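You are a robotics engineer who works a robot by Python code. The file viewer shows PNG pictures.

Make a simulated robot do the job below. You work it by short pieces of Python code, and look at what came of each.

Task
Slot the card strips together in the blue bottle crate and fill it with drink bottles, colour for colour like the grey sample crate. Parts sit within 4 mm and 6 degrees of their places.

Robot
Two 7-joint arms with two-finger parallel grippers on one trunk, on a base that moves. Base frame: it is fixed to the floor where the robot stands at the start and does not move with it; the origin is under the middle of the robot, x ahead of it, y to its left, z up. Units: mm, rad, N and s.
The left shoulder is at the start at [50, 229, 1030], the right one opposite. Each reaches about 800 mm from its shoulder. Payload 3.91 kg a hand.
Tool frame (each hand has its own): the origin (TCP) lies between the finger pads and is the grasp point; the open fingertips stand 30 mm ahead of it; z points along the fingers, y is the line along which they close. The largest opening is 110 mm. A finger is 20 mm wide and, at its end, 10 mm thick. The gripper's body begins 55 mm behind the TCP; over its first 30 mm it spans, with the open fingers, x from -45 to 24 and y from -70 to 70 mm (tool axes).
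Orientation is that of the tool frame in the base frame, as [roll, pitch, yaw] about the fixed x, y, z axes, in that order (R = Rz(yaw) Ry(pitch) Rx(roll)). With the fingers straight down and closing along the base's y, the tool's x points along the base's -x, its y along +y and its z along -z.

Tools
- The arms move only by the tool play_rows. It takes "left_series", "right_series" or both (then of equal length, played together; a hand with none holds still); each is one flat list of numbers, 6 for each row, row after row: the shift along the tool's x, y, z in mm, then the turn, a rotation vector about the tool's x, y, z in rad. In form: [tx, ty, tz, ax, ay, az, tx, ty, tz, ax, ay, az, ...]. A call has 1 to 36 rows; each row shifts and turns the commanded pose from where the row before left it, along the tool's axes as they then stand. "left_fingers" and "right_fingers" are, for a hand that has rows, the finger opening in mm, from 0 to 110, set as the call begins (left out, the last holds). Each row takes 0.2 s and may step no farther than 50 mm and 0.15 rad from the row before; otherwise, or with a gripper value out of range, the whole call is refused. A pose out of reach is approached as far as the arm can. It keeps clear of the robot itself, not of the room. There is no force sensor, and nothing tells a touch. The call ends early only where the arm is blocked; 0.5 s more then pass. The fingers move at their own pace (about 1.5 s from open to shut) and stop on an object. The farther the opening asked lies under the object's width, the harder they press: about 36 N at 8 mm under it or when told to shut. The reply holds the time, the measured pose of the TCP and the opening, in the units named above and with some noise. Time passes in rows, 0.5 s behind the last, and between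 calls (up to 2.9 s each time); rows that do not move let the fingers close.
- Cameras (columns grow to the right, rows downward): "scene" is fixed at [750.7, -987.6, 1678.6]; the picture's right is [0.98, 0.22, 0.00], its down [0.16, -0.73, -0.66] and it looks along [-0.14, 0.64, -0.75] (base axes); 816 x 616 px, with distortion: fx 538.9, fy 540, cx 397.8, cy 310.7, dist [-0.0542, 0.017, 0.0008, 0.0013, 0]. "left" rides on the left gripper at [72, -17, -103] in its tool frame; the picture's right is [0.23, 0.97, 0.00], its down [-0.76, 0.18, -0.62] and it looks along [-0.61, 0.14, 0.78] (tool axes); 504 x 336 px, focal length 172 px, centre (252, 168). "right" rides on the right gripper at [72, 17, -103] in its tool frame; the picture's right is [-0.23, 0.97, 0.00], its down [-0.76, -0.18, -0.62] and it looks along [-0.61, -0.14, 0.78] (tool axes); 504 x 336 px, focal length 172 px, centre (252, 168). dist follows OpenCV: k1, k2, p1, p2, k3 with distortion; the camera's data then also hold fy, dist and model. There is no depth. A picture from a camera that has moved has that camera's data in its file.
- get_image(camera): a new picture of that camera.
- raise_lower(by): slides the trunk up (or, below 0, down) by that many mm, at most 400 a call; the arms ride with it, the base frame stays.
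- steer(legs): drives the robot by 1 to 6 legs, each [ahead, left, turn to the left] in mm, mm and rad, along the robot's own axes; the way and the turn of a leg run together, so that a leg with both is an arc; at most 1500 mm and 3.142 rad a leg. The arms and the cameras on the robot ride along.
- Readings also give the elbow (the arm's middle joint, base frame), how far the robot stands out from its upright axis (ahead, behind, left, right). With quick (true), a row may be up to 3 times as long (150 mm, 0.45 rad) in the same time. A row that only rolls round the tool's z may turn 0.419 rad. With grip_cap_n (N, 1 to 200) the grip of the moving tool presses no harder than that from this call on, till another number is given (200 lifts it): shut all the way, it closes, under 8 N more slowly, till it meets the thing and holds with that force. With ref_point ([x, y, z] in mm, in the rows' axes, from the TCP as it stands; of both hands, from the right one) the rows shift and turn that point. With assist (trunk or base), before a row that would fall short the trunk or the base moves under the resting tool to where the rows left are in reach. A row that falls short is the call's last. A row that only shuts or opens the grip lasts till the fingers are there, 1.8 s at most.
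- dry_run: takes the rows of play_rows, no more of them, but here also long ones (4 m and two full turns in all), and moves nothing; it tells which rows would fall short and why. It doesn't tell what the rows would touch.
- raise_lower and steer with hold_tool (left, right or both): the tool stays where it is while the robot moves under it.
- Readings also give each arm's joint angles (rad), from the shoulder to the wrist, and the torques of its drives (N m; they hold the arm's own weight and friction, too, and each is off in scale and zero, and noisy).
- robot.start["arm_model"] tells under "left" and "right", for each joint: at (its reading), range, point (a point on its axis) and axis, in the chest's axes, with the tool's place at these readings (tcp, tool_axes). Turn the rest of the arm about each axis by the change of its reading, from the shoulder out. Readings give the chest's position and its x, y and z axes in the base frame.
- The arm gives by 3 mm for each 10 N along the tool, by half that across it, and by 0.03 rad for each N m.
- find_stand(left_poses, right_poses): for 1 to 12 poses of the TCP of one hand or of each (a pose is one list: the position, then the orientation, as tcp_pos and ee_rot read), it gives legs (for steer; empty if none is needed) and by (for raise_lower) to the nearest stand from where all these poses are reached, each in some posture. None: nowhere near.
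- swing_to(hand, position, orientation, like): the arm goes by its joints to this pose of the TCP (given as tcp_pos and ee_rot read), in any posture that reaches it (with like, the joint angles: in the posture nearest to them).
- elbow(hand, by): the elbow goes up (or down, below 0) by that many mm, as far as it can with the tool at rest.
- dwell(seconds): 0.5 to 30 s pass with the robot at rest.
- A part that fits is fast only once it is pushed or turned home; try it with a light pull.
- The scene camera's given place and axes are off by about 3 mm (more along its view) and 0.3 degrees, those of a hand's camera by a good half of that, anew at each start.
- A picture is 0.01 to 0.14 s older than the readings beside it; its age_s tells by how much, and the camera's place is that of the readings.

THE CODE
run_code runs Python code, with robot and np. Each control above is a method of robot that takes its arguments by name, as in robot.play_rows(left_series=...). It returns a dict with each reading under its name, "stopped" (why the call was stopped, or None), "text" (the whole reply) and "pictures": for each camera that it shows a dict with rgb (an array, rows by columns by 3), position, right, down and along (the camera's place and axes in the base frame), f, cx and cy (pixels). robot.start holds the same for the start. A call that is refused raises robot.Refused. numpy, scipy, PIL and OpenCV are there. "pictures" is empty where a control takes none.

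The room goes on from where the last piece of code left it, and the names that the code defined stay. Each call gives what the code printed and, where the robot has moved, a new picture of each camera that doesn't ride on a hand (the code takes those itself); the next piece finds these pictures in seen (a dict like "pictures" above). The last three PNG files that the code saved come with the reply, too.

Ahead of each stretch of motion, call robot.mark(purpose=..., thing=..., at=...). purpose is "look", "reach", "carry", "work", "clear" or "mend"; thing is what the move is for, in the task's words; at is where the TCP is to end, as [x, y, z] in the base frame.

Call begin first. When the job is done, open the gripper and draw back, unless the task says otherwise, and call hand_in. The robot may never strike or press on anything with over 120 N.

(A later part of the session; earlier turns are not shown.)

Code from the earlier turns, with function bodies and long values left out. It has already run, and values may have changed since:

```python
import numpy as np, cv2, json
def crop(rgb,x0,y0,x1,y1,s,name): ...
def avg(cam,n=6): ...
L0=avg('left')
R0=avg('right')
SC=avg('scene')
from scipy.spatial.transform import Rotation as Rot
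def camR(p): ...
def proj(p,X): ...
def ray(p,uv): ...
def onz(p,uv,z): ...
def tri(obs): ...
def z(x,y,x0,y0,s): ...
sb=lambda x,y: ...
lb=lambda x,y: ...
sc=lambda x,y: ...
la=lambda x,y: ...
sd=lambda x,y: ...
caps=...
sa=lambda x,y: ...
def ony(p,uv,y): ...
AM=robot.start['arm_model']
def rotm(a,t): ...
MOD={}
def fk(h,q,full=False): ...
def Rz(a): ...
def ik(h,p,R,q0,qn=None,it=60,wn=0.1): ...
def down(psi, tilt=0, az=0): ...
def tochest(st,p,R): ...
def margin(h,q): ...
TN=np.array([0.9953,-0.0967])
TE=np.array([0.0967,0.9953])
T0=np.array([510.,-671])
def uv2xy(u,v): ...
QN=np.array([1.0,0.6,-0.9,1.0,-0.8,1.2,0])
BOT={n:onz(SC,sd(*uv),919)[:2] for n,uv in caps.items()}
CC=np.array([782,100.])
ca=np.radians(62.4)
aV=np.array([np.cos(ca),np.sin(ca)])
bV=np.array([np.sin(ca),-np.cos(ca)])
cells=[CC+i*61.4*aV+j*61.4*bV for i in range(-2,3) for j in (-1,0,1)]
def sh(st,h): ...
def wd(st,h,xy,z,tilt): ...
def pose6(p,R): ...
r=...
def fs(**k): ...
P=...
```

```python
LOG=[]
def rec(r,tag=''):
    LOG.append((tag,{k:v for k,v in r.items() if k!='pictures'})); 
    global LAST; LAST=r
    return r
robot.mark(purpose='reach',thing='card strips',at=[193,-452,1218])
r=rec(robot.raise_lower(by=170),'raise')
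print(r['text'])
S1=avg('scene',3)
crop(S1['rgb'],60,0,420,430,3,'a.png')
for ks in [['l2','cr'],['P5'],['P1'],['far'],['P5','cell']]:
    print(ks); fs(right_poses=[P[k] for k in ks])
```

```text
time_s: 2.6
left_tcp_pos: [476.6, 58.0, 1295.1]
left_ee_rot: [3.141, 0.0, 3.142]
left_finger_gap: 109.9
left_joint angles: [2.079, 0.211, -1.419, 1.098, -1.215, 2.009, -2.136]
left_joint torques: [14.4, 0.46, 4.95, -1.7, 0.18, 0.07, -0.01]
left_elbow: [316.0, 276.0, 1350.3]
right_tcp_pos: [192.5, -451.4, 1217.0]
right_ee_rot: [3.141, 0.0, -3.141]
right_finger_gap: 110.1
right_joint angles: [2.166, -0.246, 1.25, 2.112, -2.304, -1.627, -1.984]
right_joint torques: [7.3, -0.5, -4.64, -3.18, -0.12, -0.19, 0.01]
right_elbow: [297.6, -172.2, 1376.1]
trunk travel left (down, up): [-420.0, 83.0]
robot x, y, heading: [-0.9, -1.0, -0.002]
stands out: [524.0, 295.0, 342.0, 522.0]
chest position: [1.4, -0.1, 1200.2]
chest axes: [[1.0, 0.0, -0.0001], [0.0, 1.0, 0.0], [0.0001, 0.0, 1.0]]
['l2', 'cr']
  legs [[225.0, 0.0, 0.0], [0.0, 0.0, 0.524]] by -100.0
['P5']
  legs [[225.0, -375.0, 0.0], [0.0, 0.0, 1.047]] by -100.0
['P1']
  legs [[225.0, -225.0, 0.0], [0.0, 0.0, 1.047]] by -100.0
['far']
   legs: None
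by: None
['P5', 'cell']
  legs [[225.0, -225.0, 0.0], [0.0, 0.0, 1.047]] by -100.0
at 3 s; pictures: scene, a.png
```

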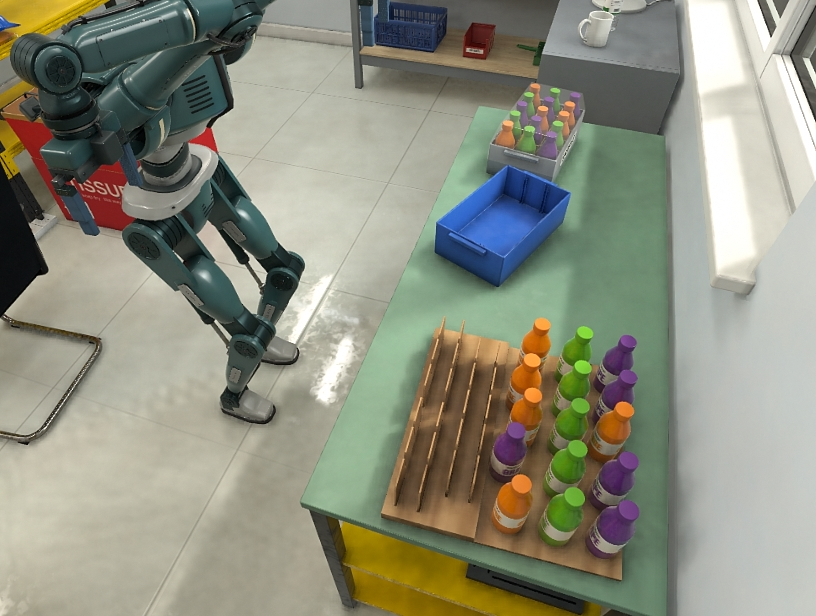

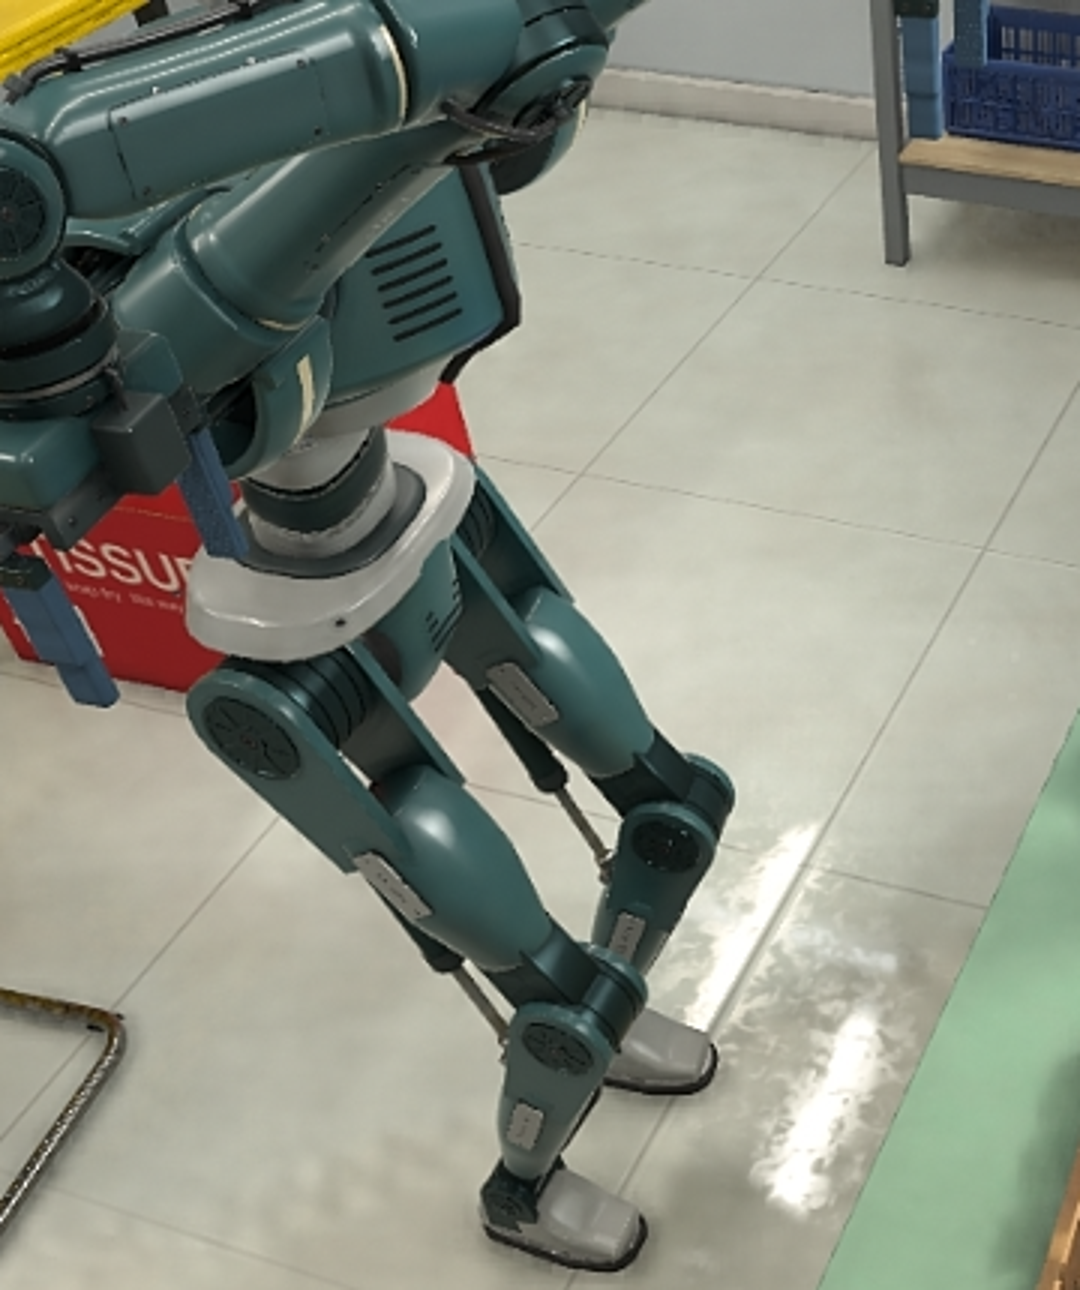

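```python
def uvof(xy): d=np.array(xy[:2])-T0; return np.array([d@TN,d@TE])
for v in [0,100,200,400,600,800,900,1000,1100,1200,1300]:
    out=[]
    for u in [420,470,500]:
        xy=uv2xy(u,v)
        r=robot.find_stand(right_poses=[pose6((*xy,925),down(0))])
        if r['legs']: out.append((u,r['legs'][0][:2],round(r['legs'][-1][2],2),round(uvof(r['legs'][0])[0])))
        else: out.append((u,None))
    print(v,out)
```

```text
0 [(420, [300.0, -900.0], 1.05, -187), (470, [300.0, -900.0], 1.57, -187), (500, [525.0, -1050.0], 1.05, 52)]
100 [(420, [225.0, -375.0], 1.05, -312), (470, [225.0, -375.0], 1.05, -312), (500, [525.0, -1050.0], 1.57, 52)]
200 [(420, [225.0, -375.0], 1.05, -312), (470, [225.0, -375.0], 1.05, -312), (500, [750.0, -1050.0], 1.57, 276)]
400 [(420, [225.0, -225.0], 1.05, -327), (470, [225.0, -225.0], 1.05, -327), (500, None)]
600 [(420, [225.0, 0.0], 1.05, -349), (470, None), (500, None)]
800 [(420, [300.0, 375.0], 1.05, -310), (470, [300.0, 375.0], 1.05, -310), (500, None)]
900 [(420, [300.0, 375.0], 1.05, -310), (470, [300.0, 375.0], 1.05, -310), (500, None)]
1000 [(420, [300.0, 375.0], 1.05, -310), (470, [300.0, 375.0], 1.05, -310), (500, None)]
1100 [(420, [300.0, 375.0], 1.05, -310), (470, [300.0, 375.0], 1.05, -310), (500, None)]
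1200 [(420, [300.0, 525.0], 1.05, -325), (470, [300.0, 525.0], 1.05, -325), (500, None)]
1300 [(420, [300.0, 600.0], 1.05, -332), (470, [300.0, 450.0], 1.57, -317), (500, None)]
at 3 s; pictures: scene
```

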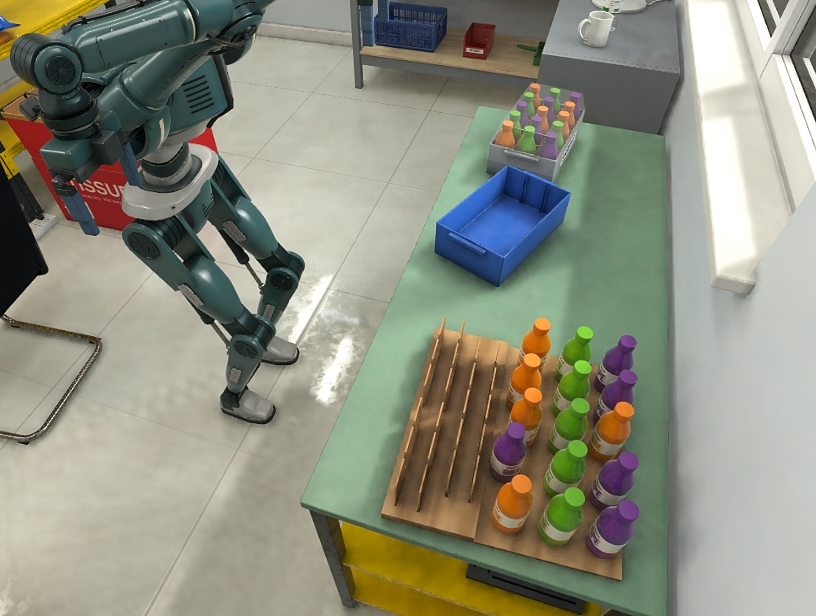

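```python
def wdist(st,h,p,R):
    return np.linalg.norm(np.array(p)-190*R[:,2]-sh(st,h))
res=[]
for zc in [1200,1150,1100]:
  res=[]
  for hd in range(-5,30,2):
    for v in range(560,800,10):
        st=(*uv2xy(-313,v),np.radians(hd),zc)
        dr=[wdist(st,'right',p,down(0)) for p in [(799,-474,850),(715,-560,850),(809,86,843)]]
        dl=[wdist(st,'left',p,down(0)) for p in [(825,182,843),(739,18,843)]]
        res.append((max(dr+dl),hd,v,np.round(dr),np.round(dl)))
  res.sort(key=lambda x:x[0]); print(zc); [print(x) for x in res[:4]]
for hd,v in [(9,690),(11,690),(13,680)]:
    st=(*uv2xy(-313,v),np.radians(hd),1200); print('stand',np.array(st))
    for h,n,p,R in [('right','l2',(799,-474,850),down(87.5)),('right','s4',(715,-560,850),down(87.5)),('right','crate',(809,86,843),down(62.4)),('right','crate1',(755,114,843),down(62.4)),('right','crateup',(755,114,980),down(62.4)),('left','far',(825,182,843),down(-27.6)),('left','near',(739,18,843),down(-27.6))]:
        q,e1,e2=ik(h,*tochest(st,p,R),QN,QN)
        print(n,q,round(e1,1),round(e2,3),margin(h,q).min().round(2),round(wdist(st,h,p,R)))
```

```text
1200
(np.float64(571.0615346025185), 7, 670, array([560., 547., 571.]), array([571., 541.]))
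(np.float64(571.0662828739255), 7, 680, array([564., 553., 565.]), array([571., 544.]))
(np.float64(571.7648980409963), 7, 690, array([568., 559., 560.]), array([572., 548.]))
(np.float64(572.9265505225829), 7, 700, array([573., 565., 555.]), array([573., 552.]))
1150
(np.float64(558.4901756544903), 7, 670, array([548., 534., 558.]), array([558., 527.]))
(np.float64(558.4950308064006), 7, 680, array([552., 540., 553.]), array([558., 531.]))
(np.float64(559.2093513451208), 7, 690, array([556., 547., 547.]), array([559., 535.]))
(np.float64(560.5620394823734), 5, 680, array([557., 544., 561.]), array([551., 524.]))
1100
(np.float64(550.1920358407448), 7, 670, array([540., 526., 550.]), array([550., 519.]))
(np.float64(550.1969642186717), 7, 680, array([544., 532., 544.]), array([550., 522.]))
(np.float64(550.9220440605284), 7, 690, array([549., 539., 539.]), array([551., 527.]))
(np.float64(552.2950299510561), 5, 680, array([549., 536., 552.]), array([542., 515.]))
stand [ 265.19   46.02    0.16 1200.  ]
l2 [ 1.03  1.16 -1.31  0.92 -1.6   1.26 -1.63] 0.0 0.0 0.75 564
s4 [ 0.78  1.39 -1.18  0.99 -1.46  1.18 -1.82] 0.0 0.0 0.83 556
crate [ 1.29  0.16 -1.66  1.02 -1.74  1.31 -0.04] 0.0 0.0 0.56 552
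crate1 [ 1.28  0.16 -1.68  1.22 -1.79  1.33  0.17] 0.0 0.0 0.56 523
crateup [ 1.56  0.22 -1.65  1.38 -1.56  1.49  0.23] 0.0 0.0 0.52 497
far [ 1.29  0.06 -1.65  0.78 -1.7   1.31  0.11] 0.0 0.0 0.46 580
near [ 1.26 -0.16 -1.7   0.99 -1.78  1.34  0.56] 0.0 0.0 0.25 555
stand [ 265.19   46.02    0.19 1200.  ]
l2 [ 0.98  1.22 -1.27  0.96 -1.59  1.25 -1.62] 0.0 0.0 0.76 559
s4 [ 0.72  1.44 -1.17  1.01 -1.41  1.14 -1.83] 0.0 0.0 0.87 553
crate [ 1.29  0.22 -1.65  1.07 -1.75  1.32 -0.01] 0.0 0.0 0.62 544
crate1 [ 1.28  0.21 -1.67  1.27 -1.8   1.33  0.2 ] 0.0 0.0 0.62 515
crateup [ 1.56  0.27 -1.65  1.42 -1.57  1.49  0.26] 0.0 0.0 0.52 489
far [ 1.29 -0.01 -1.65  0.69 -1.69  1.31  0.06] 0.0 0.0 0.39 587
near [ 1.26 -0.21 -1.7   0.94 -1.78  1.34  0.52] 0.0 0.0 0.19 562
stand [ 264.23   36.07    0.23 1200.  ]
l2 [ 0.92  1.28 -1.24  1.03 -1.57  1.23 -1.58] 0.0 0.0 0.78 551
s4 [ 0.66  1.51 -1.18  1.08 -1.35  1.09 -1.8 ] 0.0 0.0 0.92 544
crate [ 1.28  0.24 -1.65  1.09 -1.76  1.32  0.02] 0.0 0.0 0.65 542
crate1 [ 1.27  0.23 -1.67  1.27 -1.8   1.33  0.22] 0.0 0.0 0.64 514
crateup [ 1.56  0.29 -1.64  1.43 -1.57  1.49  0.28] 0.0 0.0 0.52 487
far [ 1.29 -0.07 -1.65  0.6  -1.68  1.31 -0.01] 0.0 0.0 0.33 594
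near [ 1.26 -0.23 -1.7   0.91 -1.78  1.34  0.48] 0.0 0.0 0.17 565
at 3 s; pictures: none, as the robot has not moved
```

```python
def leg_to(cur,tgt):
    th=tgt[2]-cur[2]; d=Rz(-cur[2])[:2,:2]@(np.array(tgt[:2])-np.array(cur[:2]))
    if abs(th)<1e-6: return [float(d[0]),float(d[1]),0.]
    V=np.array([[np.sin(th),-(1-np.cos(th))],[1-np.cos(th),np.sin(th)]])/th
    a=np.linalg.solve(V,d); return [float(a[0]),float(a[1]),float(th)]
tgt=(*uv2xy(-315,675),np.radians(7)); lg=leg_to((0,0,0),tgt); print(tgt,lg)
robot.mark(purpose='reach',thing='card strips',at=[509,-394,1217])
r=rec(robot.steer(legs=[lg]),'steer1')
print(r['text'])
V={}
V['L0']=dict(L0,cam='left',rd=robot.start); V['R0']=dict(R0,cam='right',rd=robot.start); V['S0']=dict(SC,cam='scene')
def snap(name,cam,n=4):
    p=avg(cam,n); p['cam']=cam; p['rd']={k:v for k,v in LAST.items() if k!='pictures'}; V[name]=p; return p
def show(p,name,s=2,box=None):
    h,w=p['rgb'].shape[:2]; b=box or (0,0,w,h); crop(p['rgb'],*b,s,name)
snap('L1','left'); snap('R1','right'); snap('S1','scene')
show(V['L1'],'a.png',3,(0,0,504,240)); show(V['R1'],'b.png',3,(0,0,504,260))
```

```text
(np.float64(261.753), np.float64(31.28800000000001), np.float64(0.12217304763960307)) [263.33861149544583, 15.259491727084148, 0.12217304763960307]
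time_s: 4.8
left_tcp_pos: [721.9, 146.2, 1296.3]
left_ee_rot: [-3.141, 0.001, -3.02]
left_finger_gap: 109.9
left_joint angles: [2.079, 0.211, -1.417, 1.096, -1.213, 2.011, -2.136]
left_joint torques: [13.85, 1.32, 4.37, -1.66, 0.09, -0.03, 0.0]
left_elbow: [534.7, 343.1, 1354.9]
right_tcp_pos: [502.8, -394.3, 1218.4]
right_ee_rot: [3.141, 0.0, -3.019]
right_finger_gap: 110.1
right_joint angles: [2.168, -0.246, 1.248, 2.11, -2.304, -1.627, -1.984]
right_joint torques: [7.04, -0.66, -4.4, -3.1, 0.0, -0.1, -0.04]
right_elbow: [571.3, -100.9, 1374.3]
trunk travel left (down, up): [-420.0, 83.0]
robot x, y, heading: [258.3, 27.5, 0.124]
stands out: [524.0, 295.0, 342.0, 522.0]
chest position: [255.1, 30.7, 1199.7]
chest axes: [[0.9926, 0.1214, -0.0003], [-0.1214, 0.9926, 0.0], [0.0003, 0.0, 1.0]]
at 5 s; pictures: scene, a.png, b.png
```

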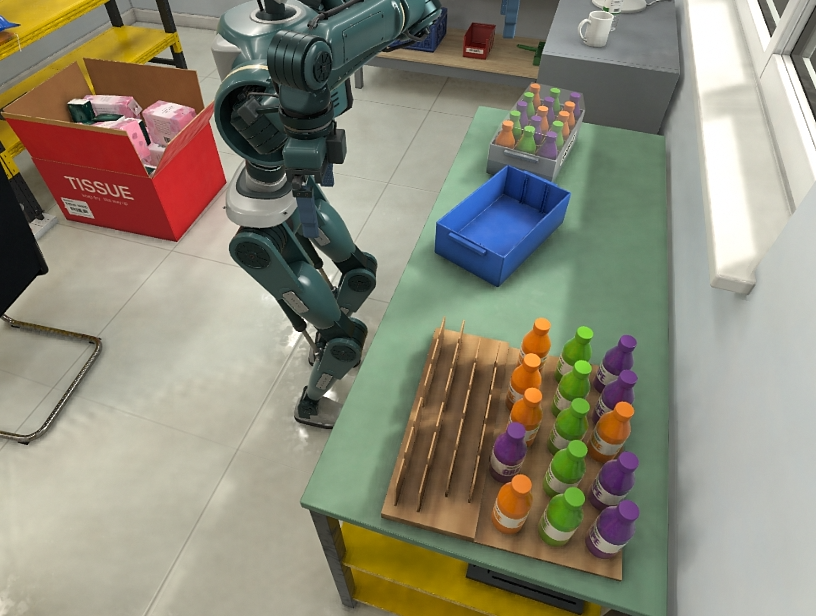

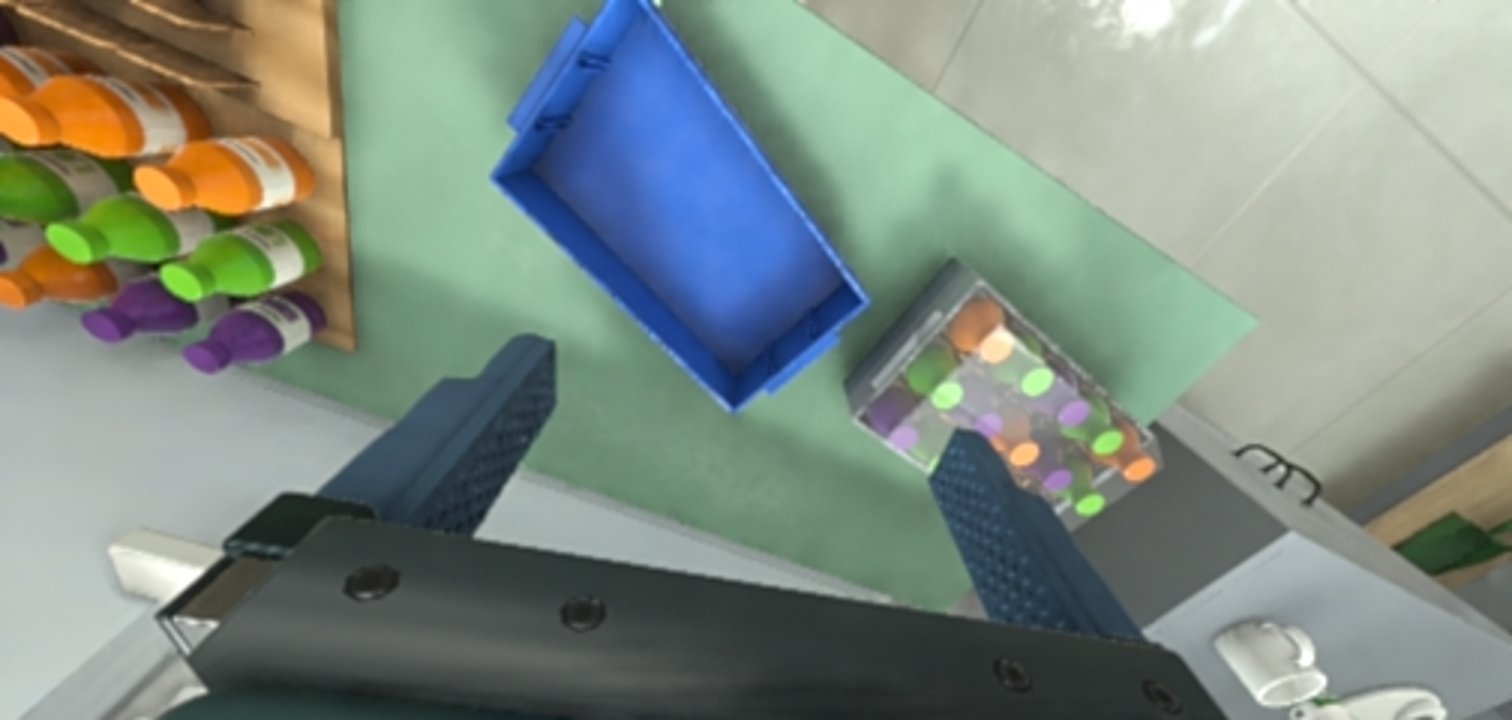

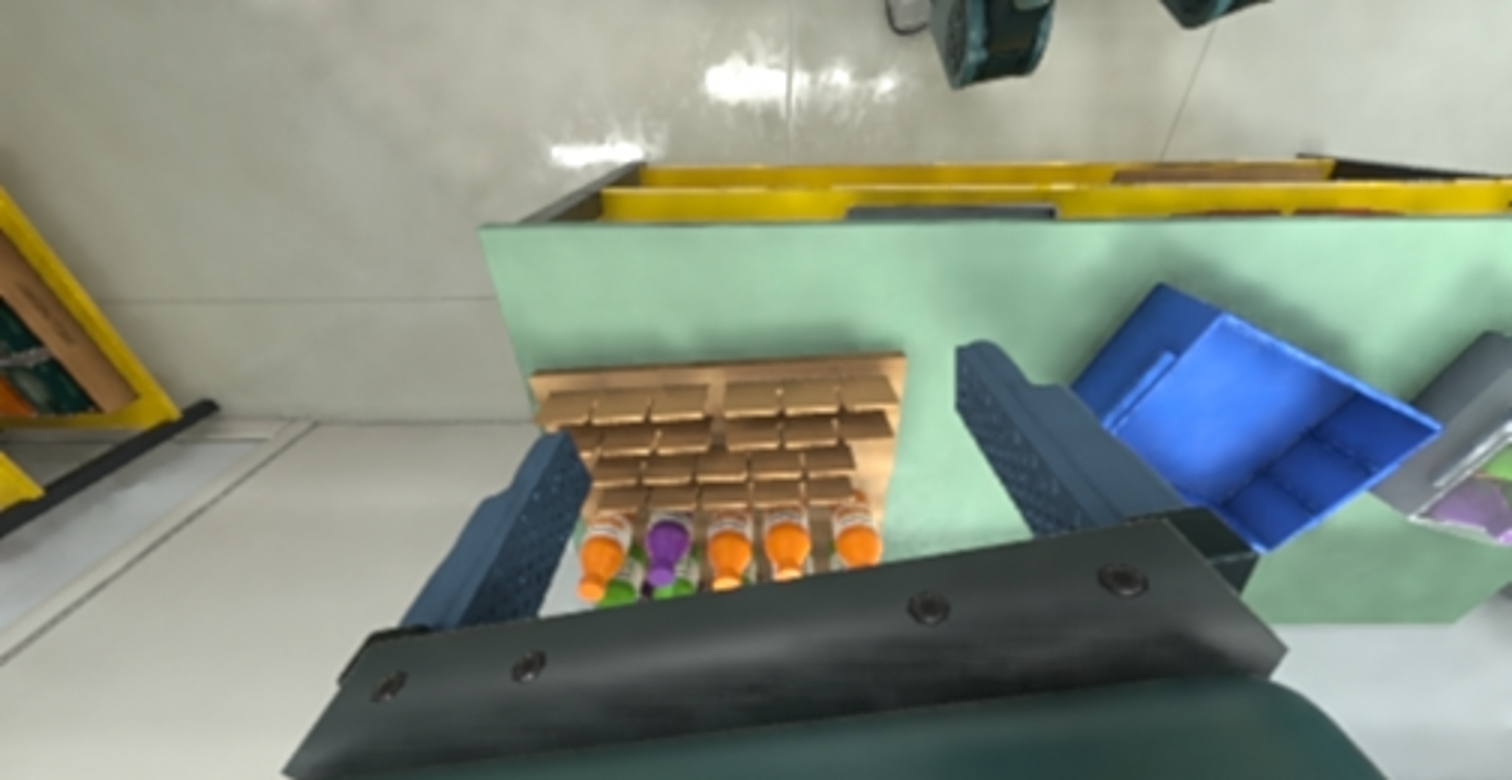

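```python
show(V['L1'],'a.png',9,(155,0,300,145)); show(V['R1'],'b.png',10,(170,110,310,205)); show(V['S1'],'c.png',14,(495,160,578,225))
```

```text
at 5 s; pictures: a.png, b.png, c.png
```

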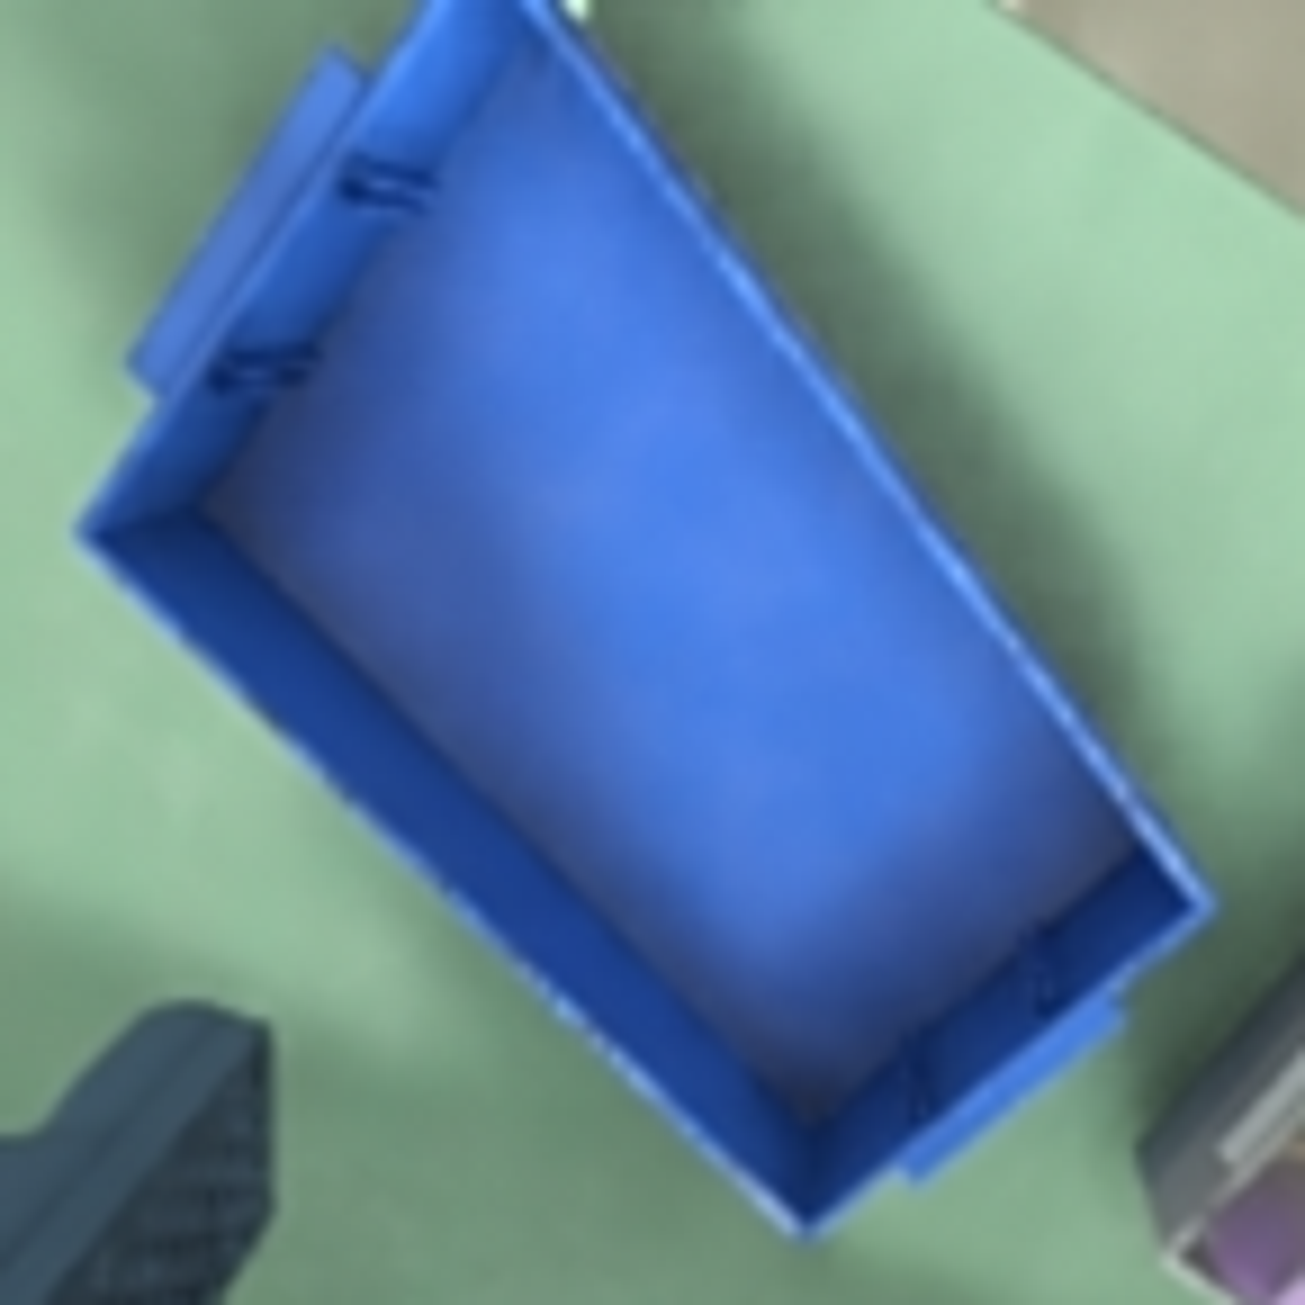

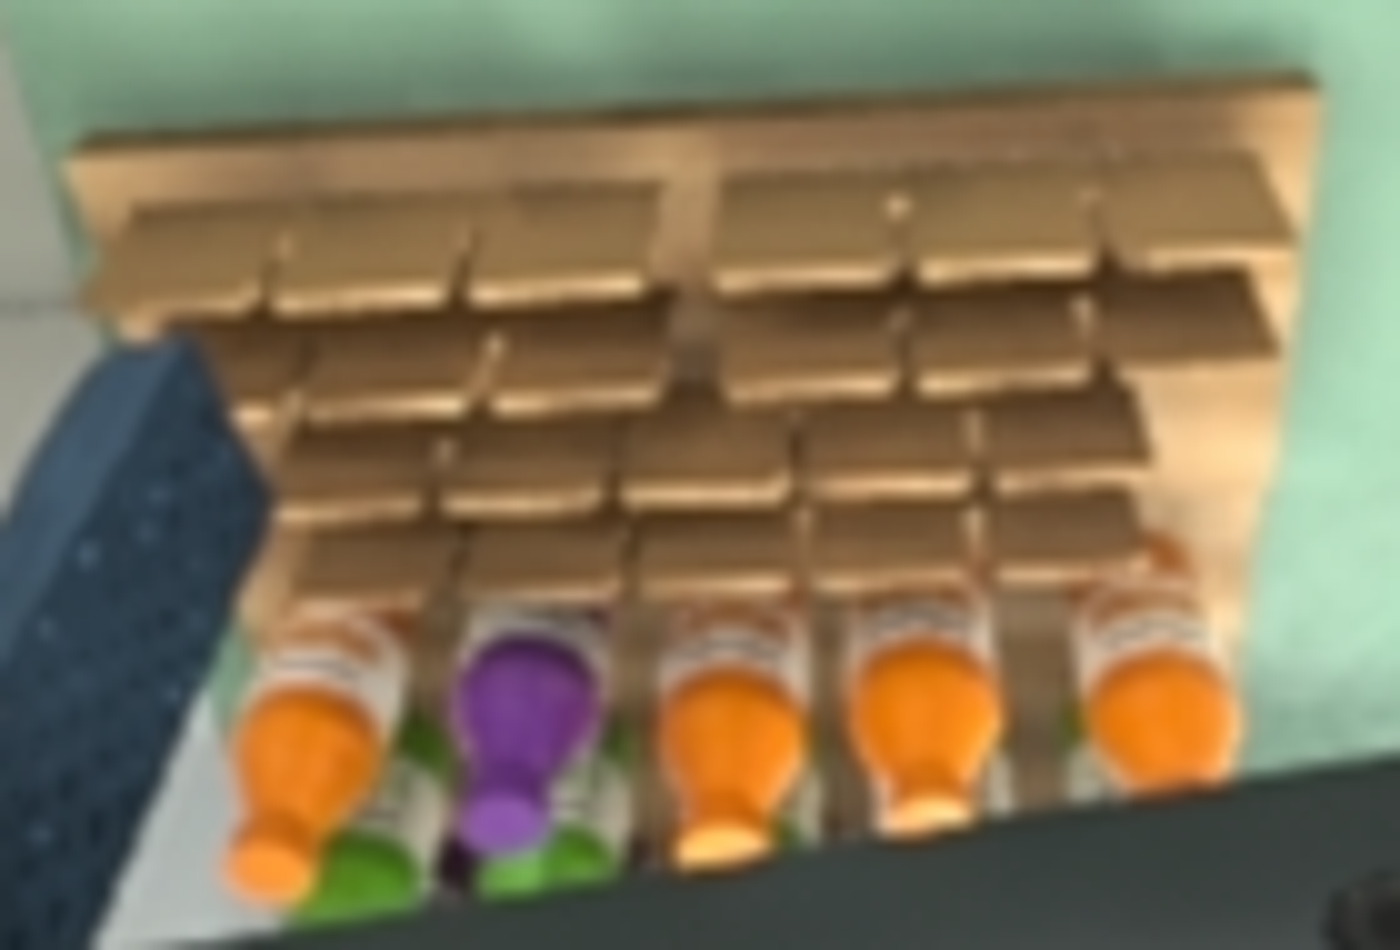

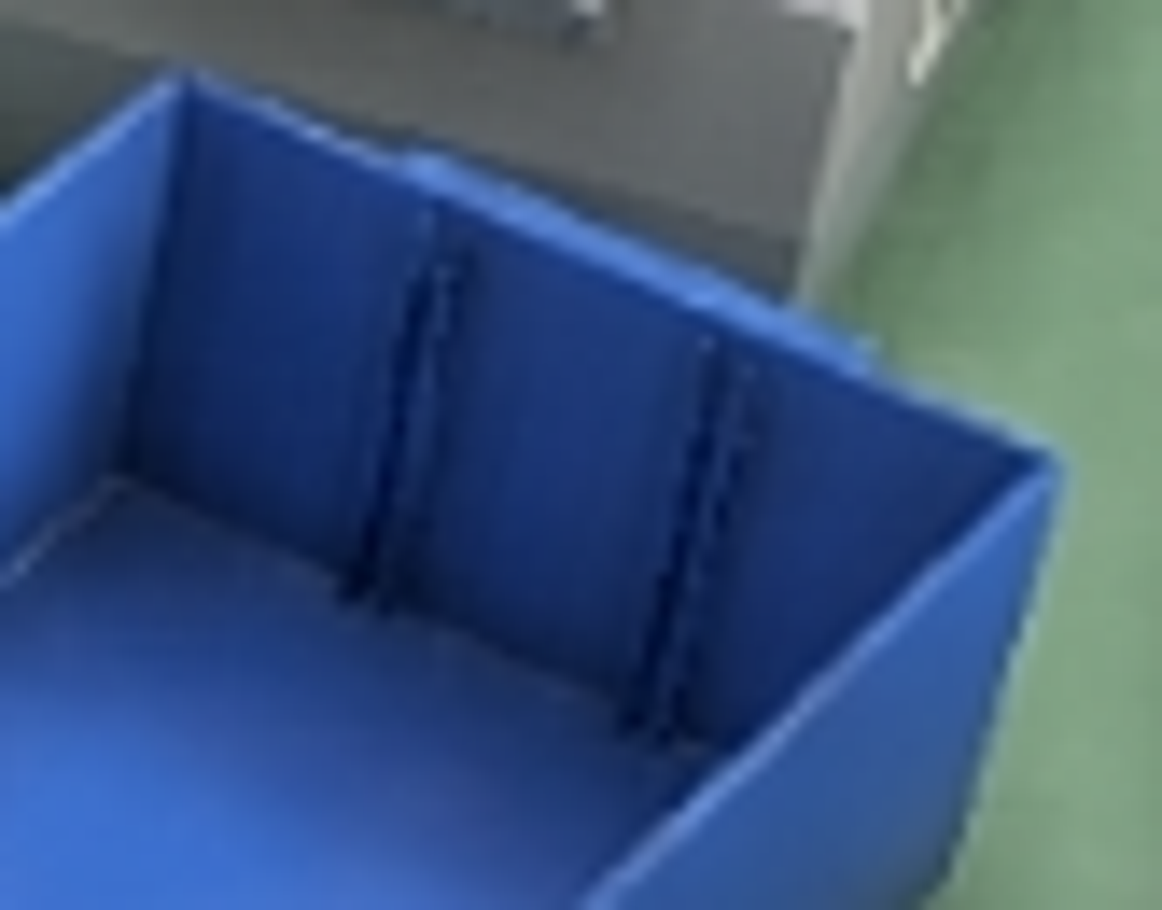

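```python
def eul(e): return Rot.from_euler('xyz',e).as_matrix()
def toolcam(p,h):
    rd=p['rd']; Rt=eul(rd[h+'_ee_rot']); t=np.array(rd[h+'_tcp_pos'])
    return Rt.T@(p['position']-t), camR(p)@Rt
for n,h in [('L0','left'),('L1','left'),('R0','right'),('R1','right')]:
    o,M=toolcam(V[n],h); print(n,o,(M*1000).round(1).tolist())
def mount(h):
    s=1 if h=='right' else -1
    r=np.array([-0.2279*s,0.9737,0]); al=np.array([-0.6078,-0.1421*s,0.7813]); al/=np.linalg.norm(al); r-=al*(al@r); r/=np.linalg.norm(r)
    return dict(position=np.array([72,17.*s,-103]),right=r,down=np.cross(al,r),along=al,f=171.9,cx=252,cy=168)
MR=mount('right')
def onpl(p,uv,i,val):
    o,d=ray(p,uv); return o+d*(val-o[i])/d[i]
for uv in [(345,680),(1165,520),(285,770),(1285,650)]:
    print(uv,[onpl(MR,np.array(uv)/3,0,x) for x in (17,20,24)])
for uv in [(957,347),(957,410),(985,341),(565,433),(590,478),(545,437)]:
    print(uv,onpl(MR,np.array(uv)/3,1,55 if uv[0]>750 else -55),onpl(MR,np.array(uv)/3,0,10))
show(V['S1'],'a.png',6,(240,60,370,250))
show(V['R1'],'b.png',8,(300,100,440,235))
show(V['S0'],'c.png',9,(335,20,415,135))
```

```text
L0 [  70.31  -17.21 -104.61] [[227.4, 973.8, 1.1], [-760.6, 178.3, -624.3], [-608.1, 141.2, 781.2]]
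L1 [  71.79  -17.87 -102.86] [[227.2, 973.9, -0.9], [-762.2, 177.2, -622.7], [-606.2, 142.1, 782.5]]
R0 [  72.89   18.   -103.49] [[-228.5, 973.5, 0.5], [-760.8, -178.3, -624.0], [-607.4, -143.0, 781.4]]
R1 [  73.28   16.95 -102.99] [[-227.5, 973.8, 0.2], [-761.3, -177.7, -623.6], [-607.2, -142.0, 781.8]]
(345, 680) [array([ 17.  , -61.5 , -57.42]), array([ 20.  , -57.22, -59.91]), array([ 24.  , -51.51, -63.22])]
(1165, 520) [array([ 17.  ,  59.31, -51.4 ]), array([ 20.  ,  57.  , -54.22]), array([ 24.  ,  53.92, -57.97])]
(285, 770) [array([ 17.  , -60.99, -71.1 ]), array([ 20.  , -56.74, -72.84]), array([ 24.  , -51.07, -75.16])]
(1285, 650) [array([ 17.  ,  58.96, -71.54]), array([ 20.  ,  56.67, -73.26]), array([ 24.  ,  53.62, -75.55])]
(957, 347) [11.41 55.   23.56] [10.   55.88 26.51]
(957, 410) [-6.56 55.   23.02] [10.   46.99 -3.54]
(985, 341) [20.63 55.    4.29] [10.   62.86 26.49]
(565, 433) [  8.96 -55.    27.57] [ 10.   -53.82  25.43]
(590, 478) [ -7.99 -55.    28.05] [ 10.   -38.81  -1.42]
(545, 437) [ 14.14 -55.    17.02] [ 10.   -60.15  25.61]
at 5 s; pictures: a.png, b.png, c.png
```

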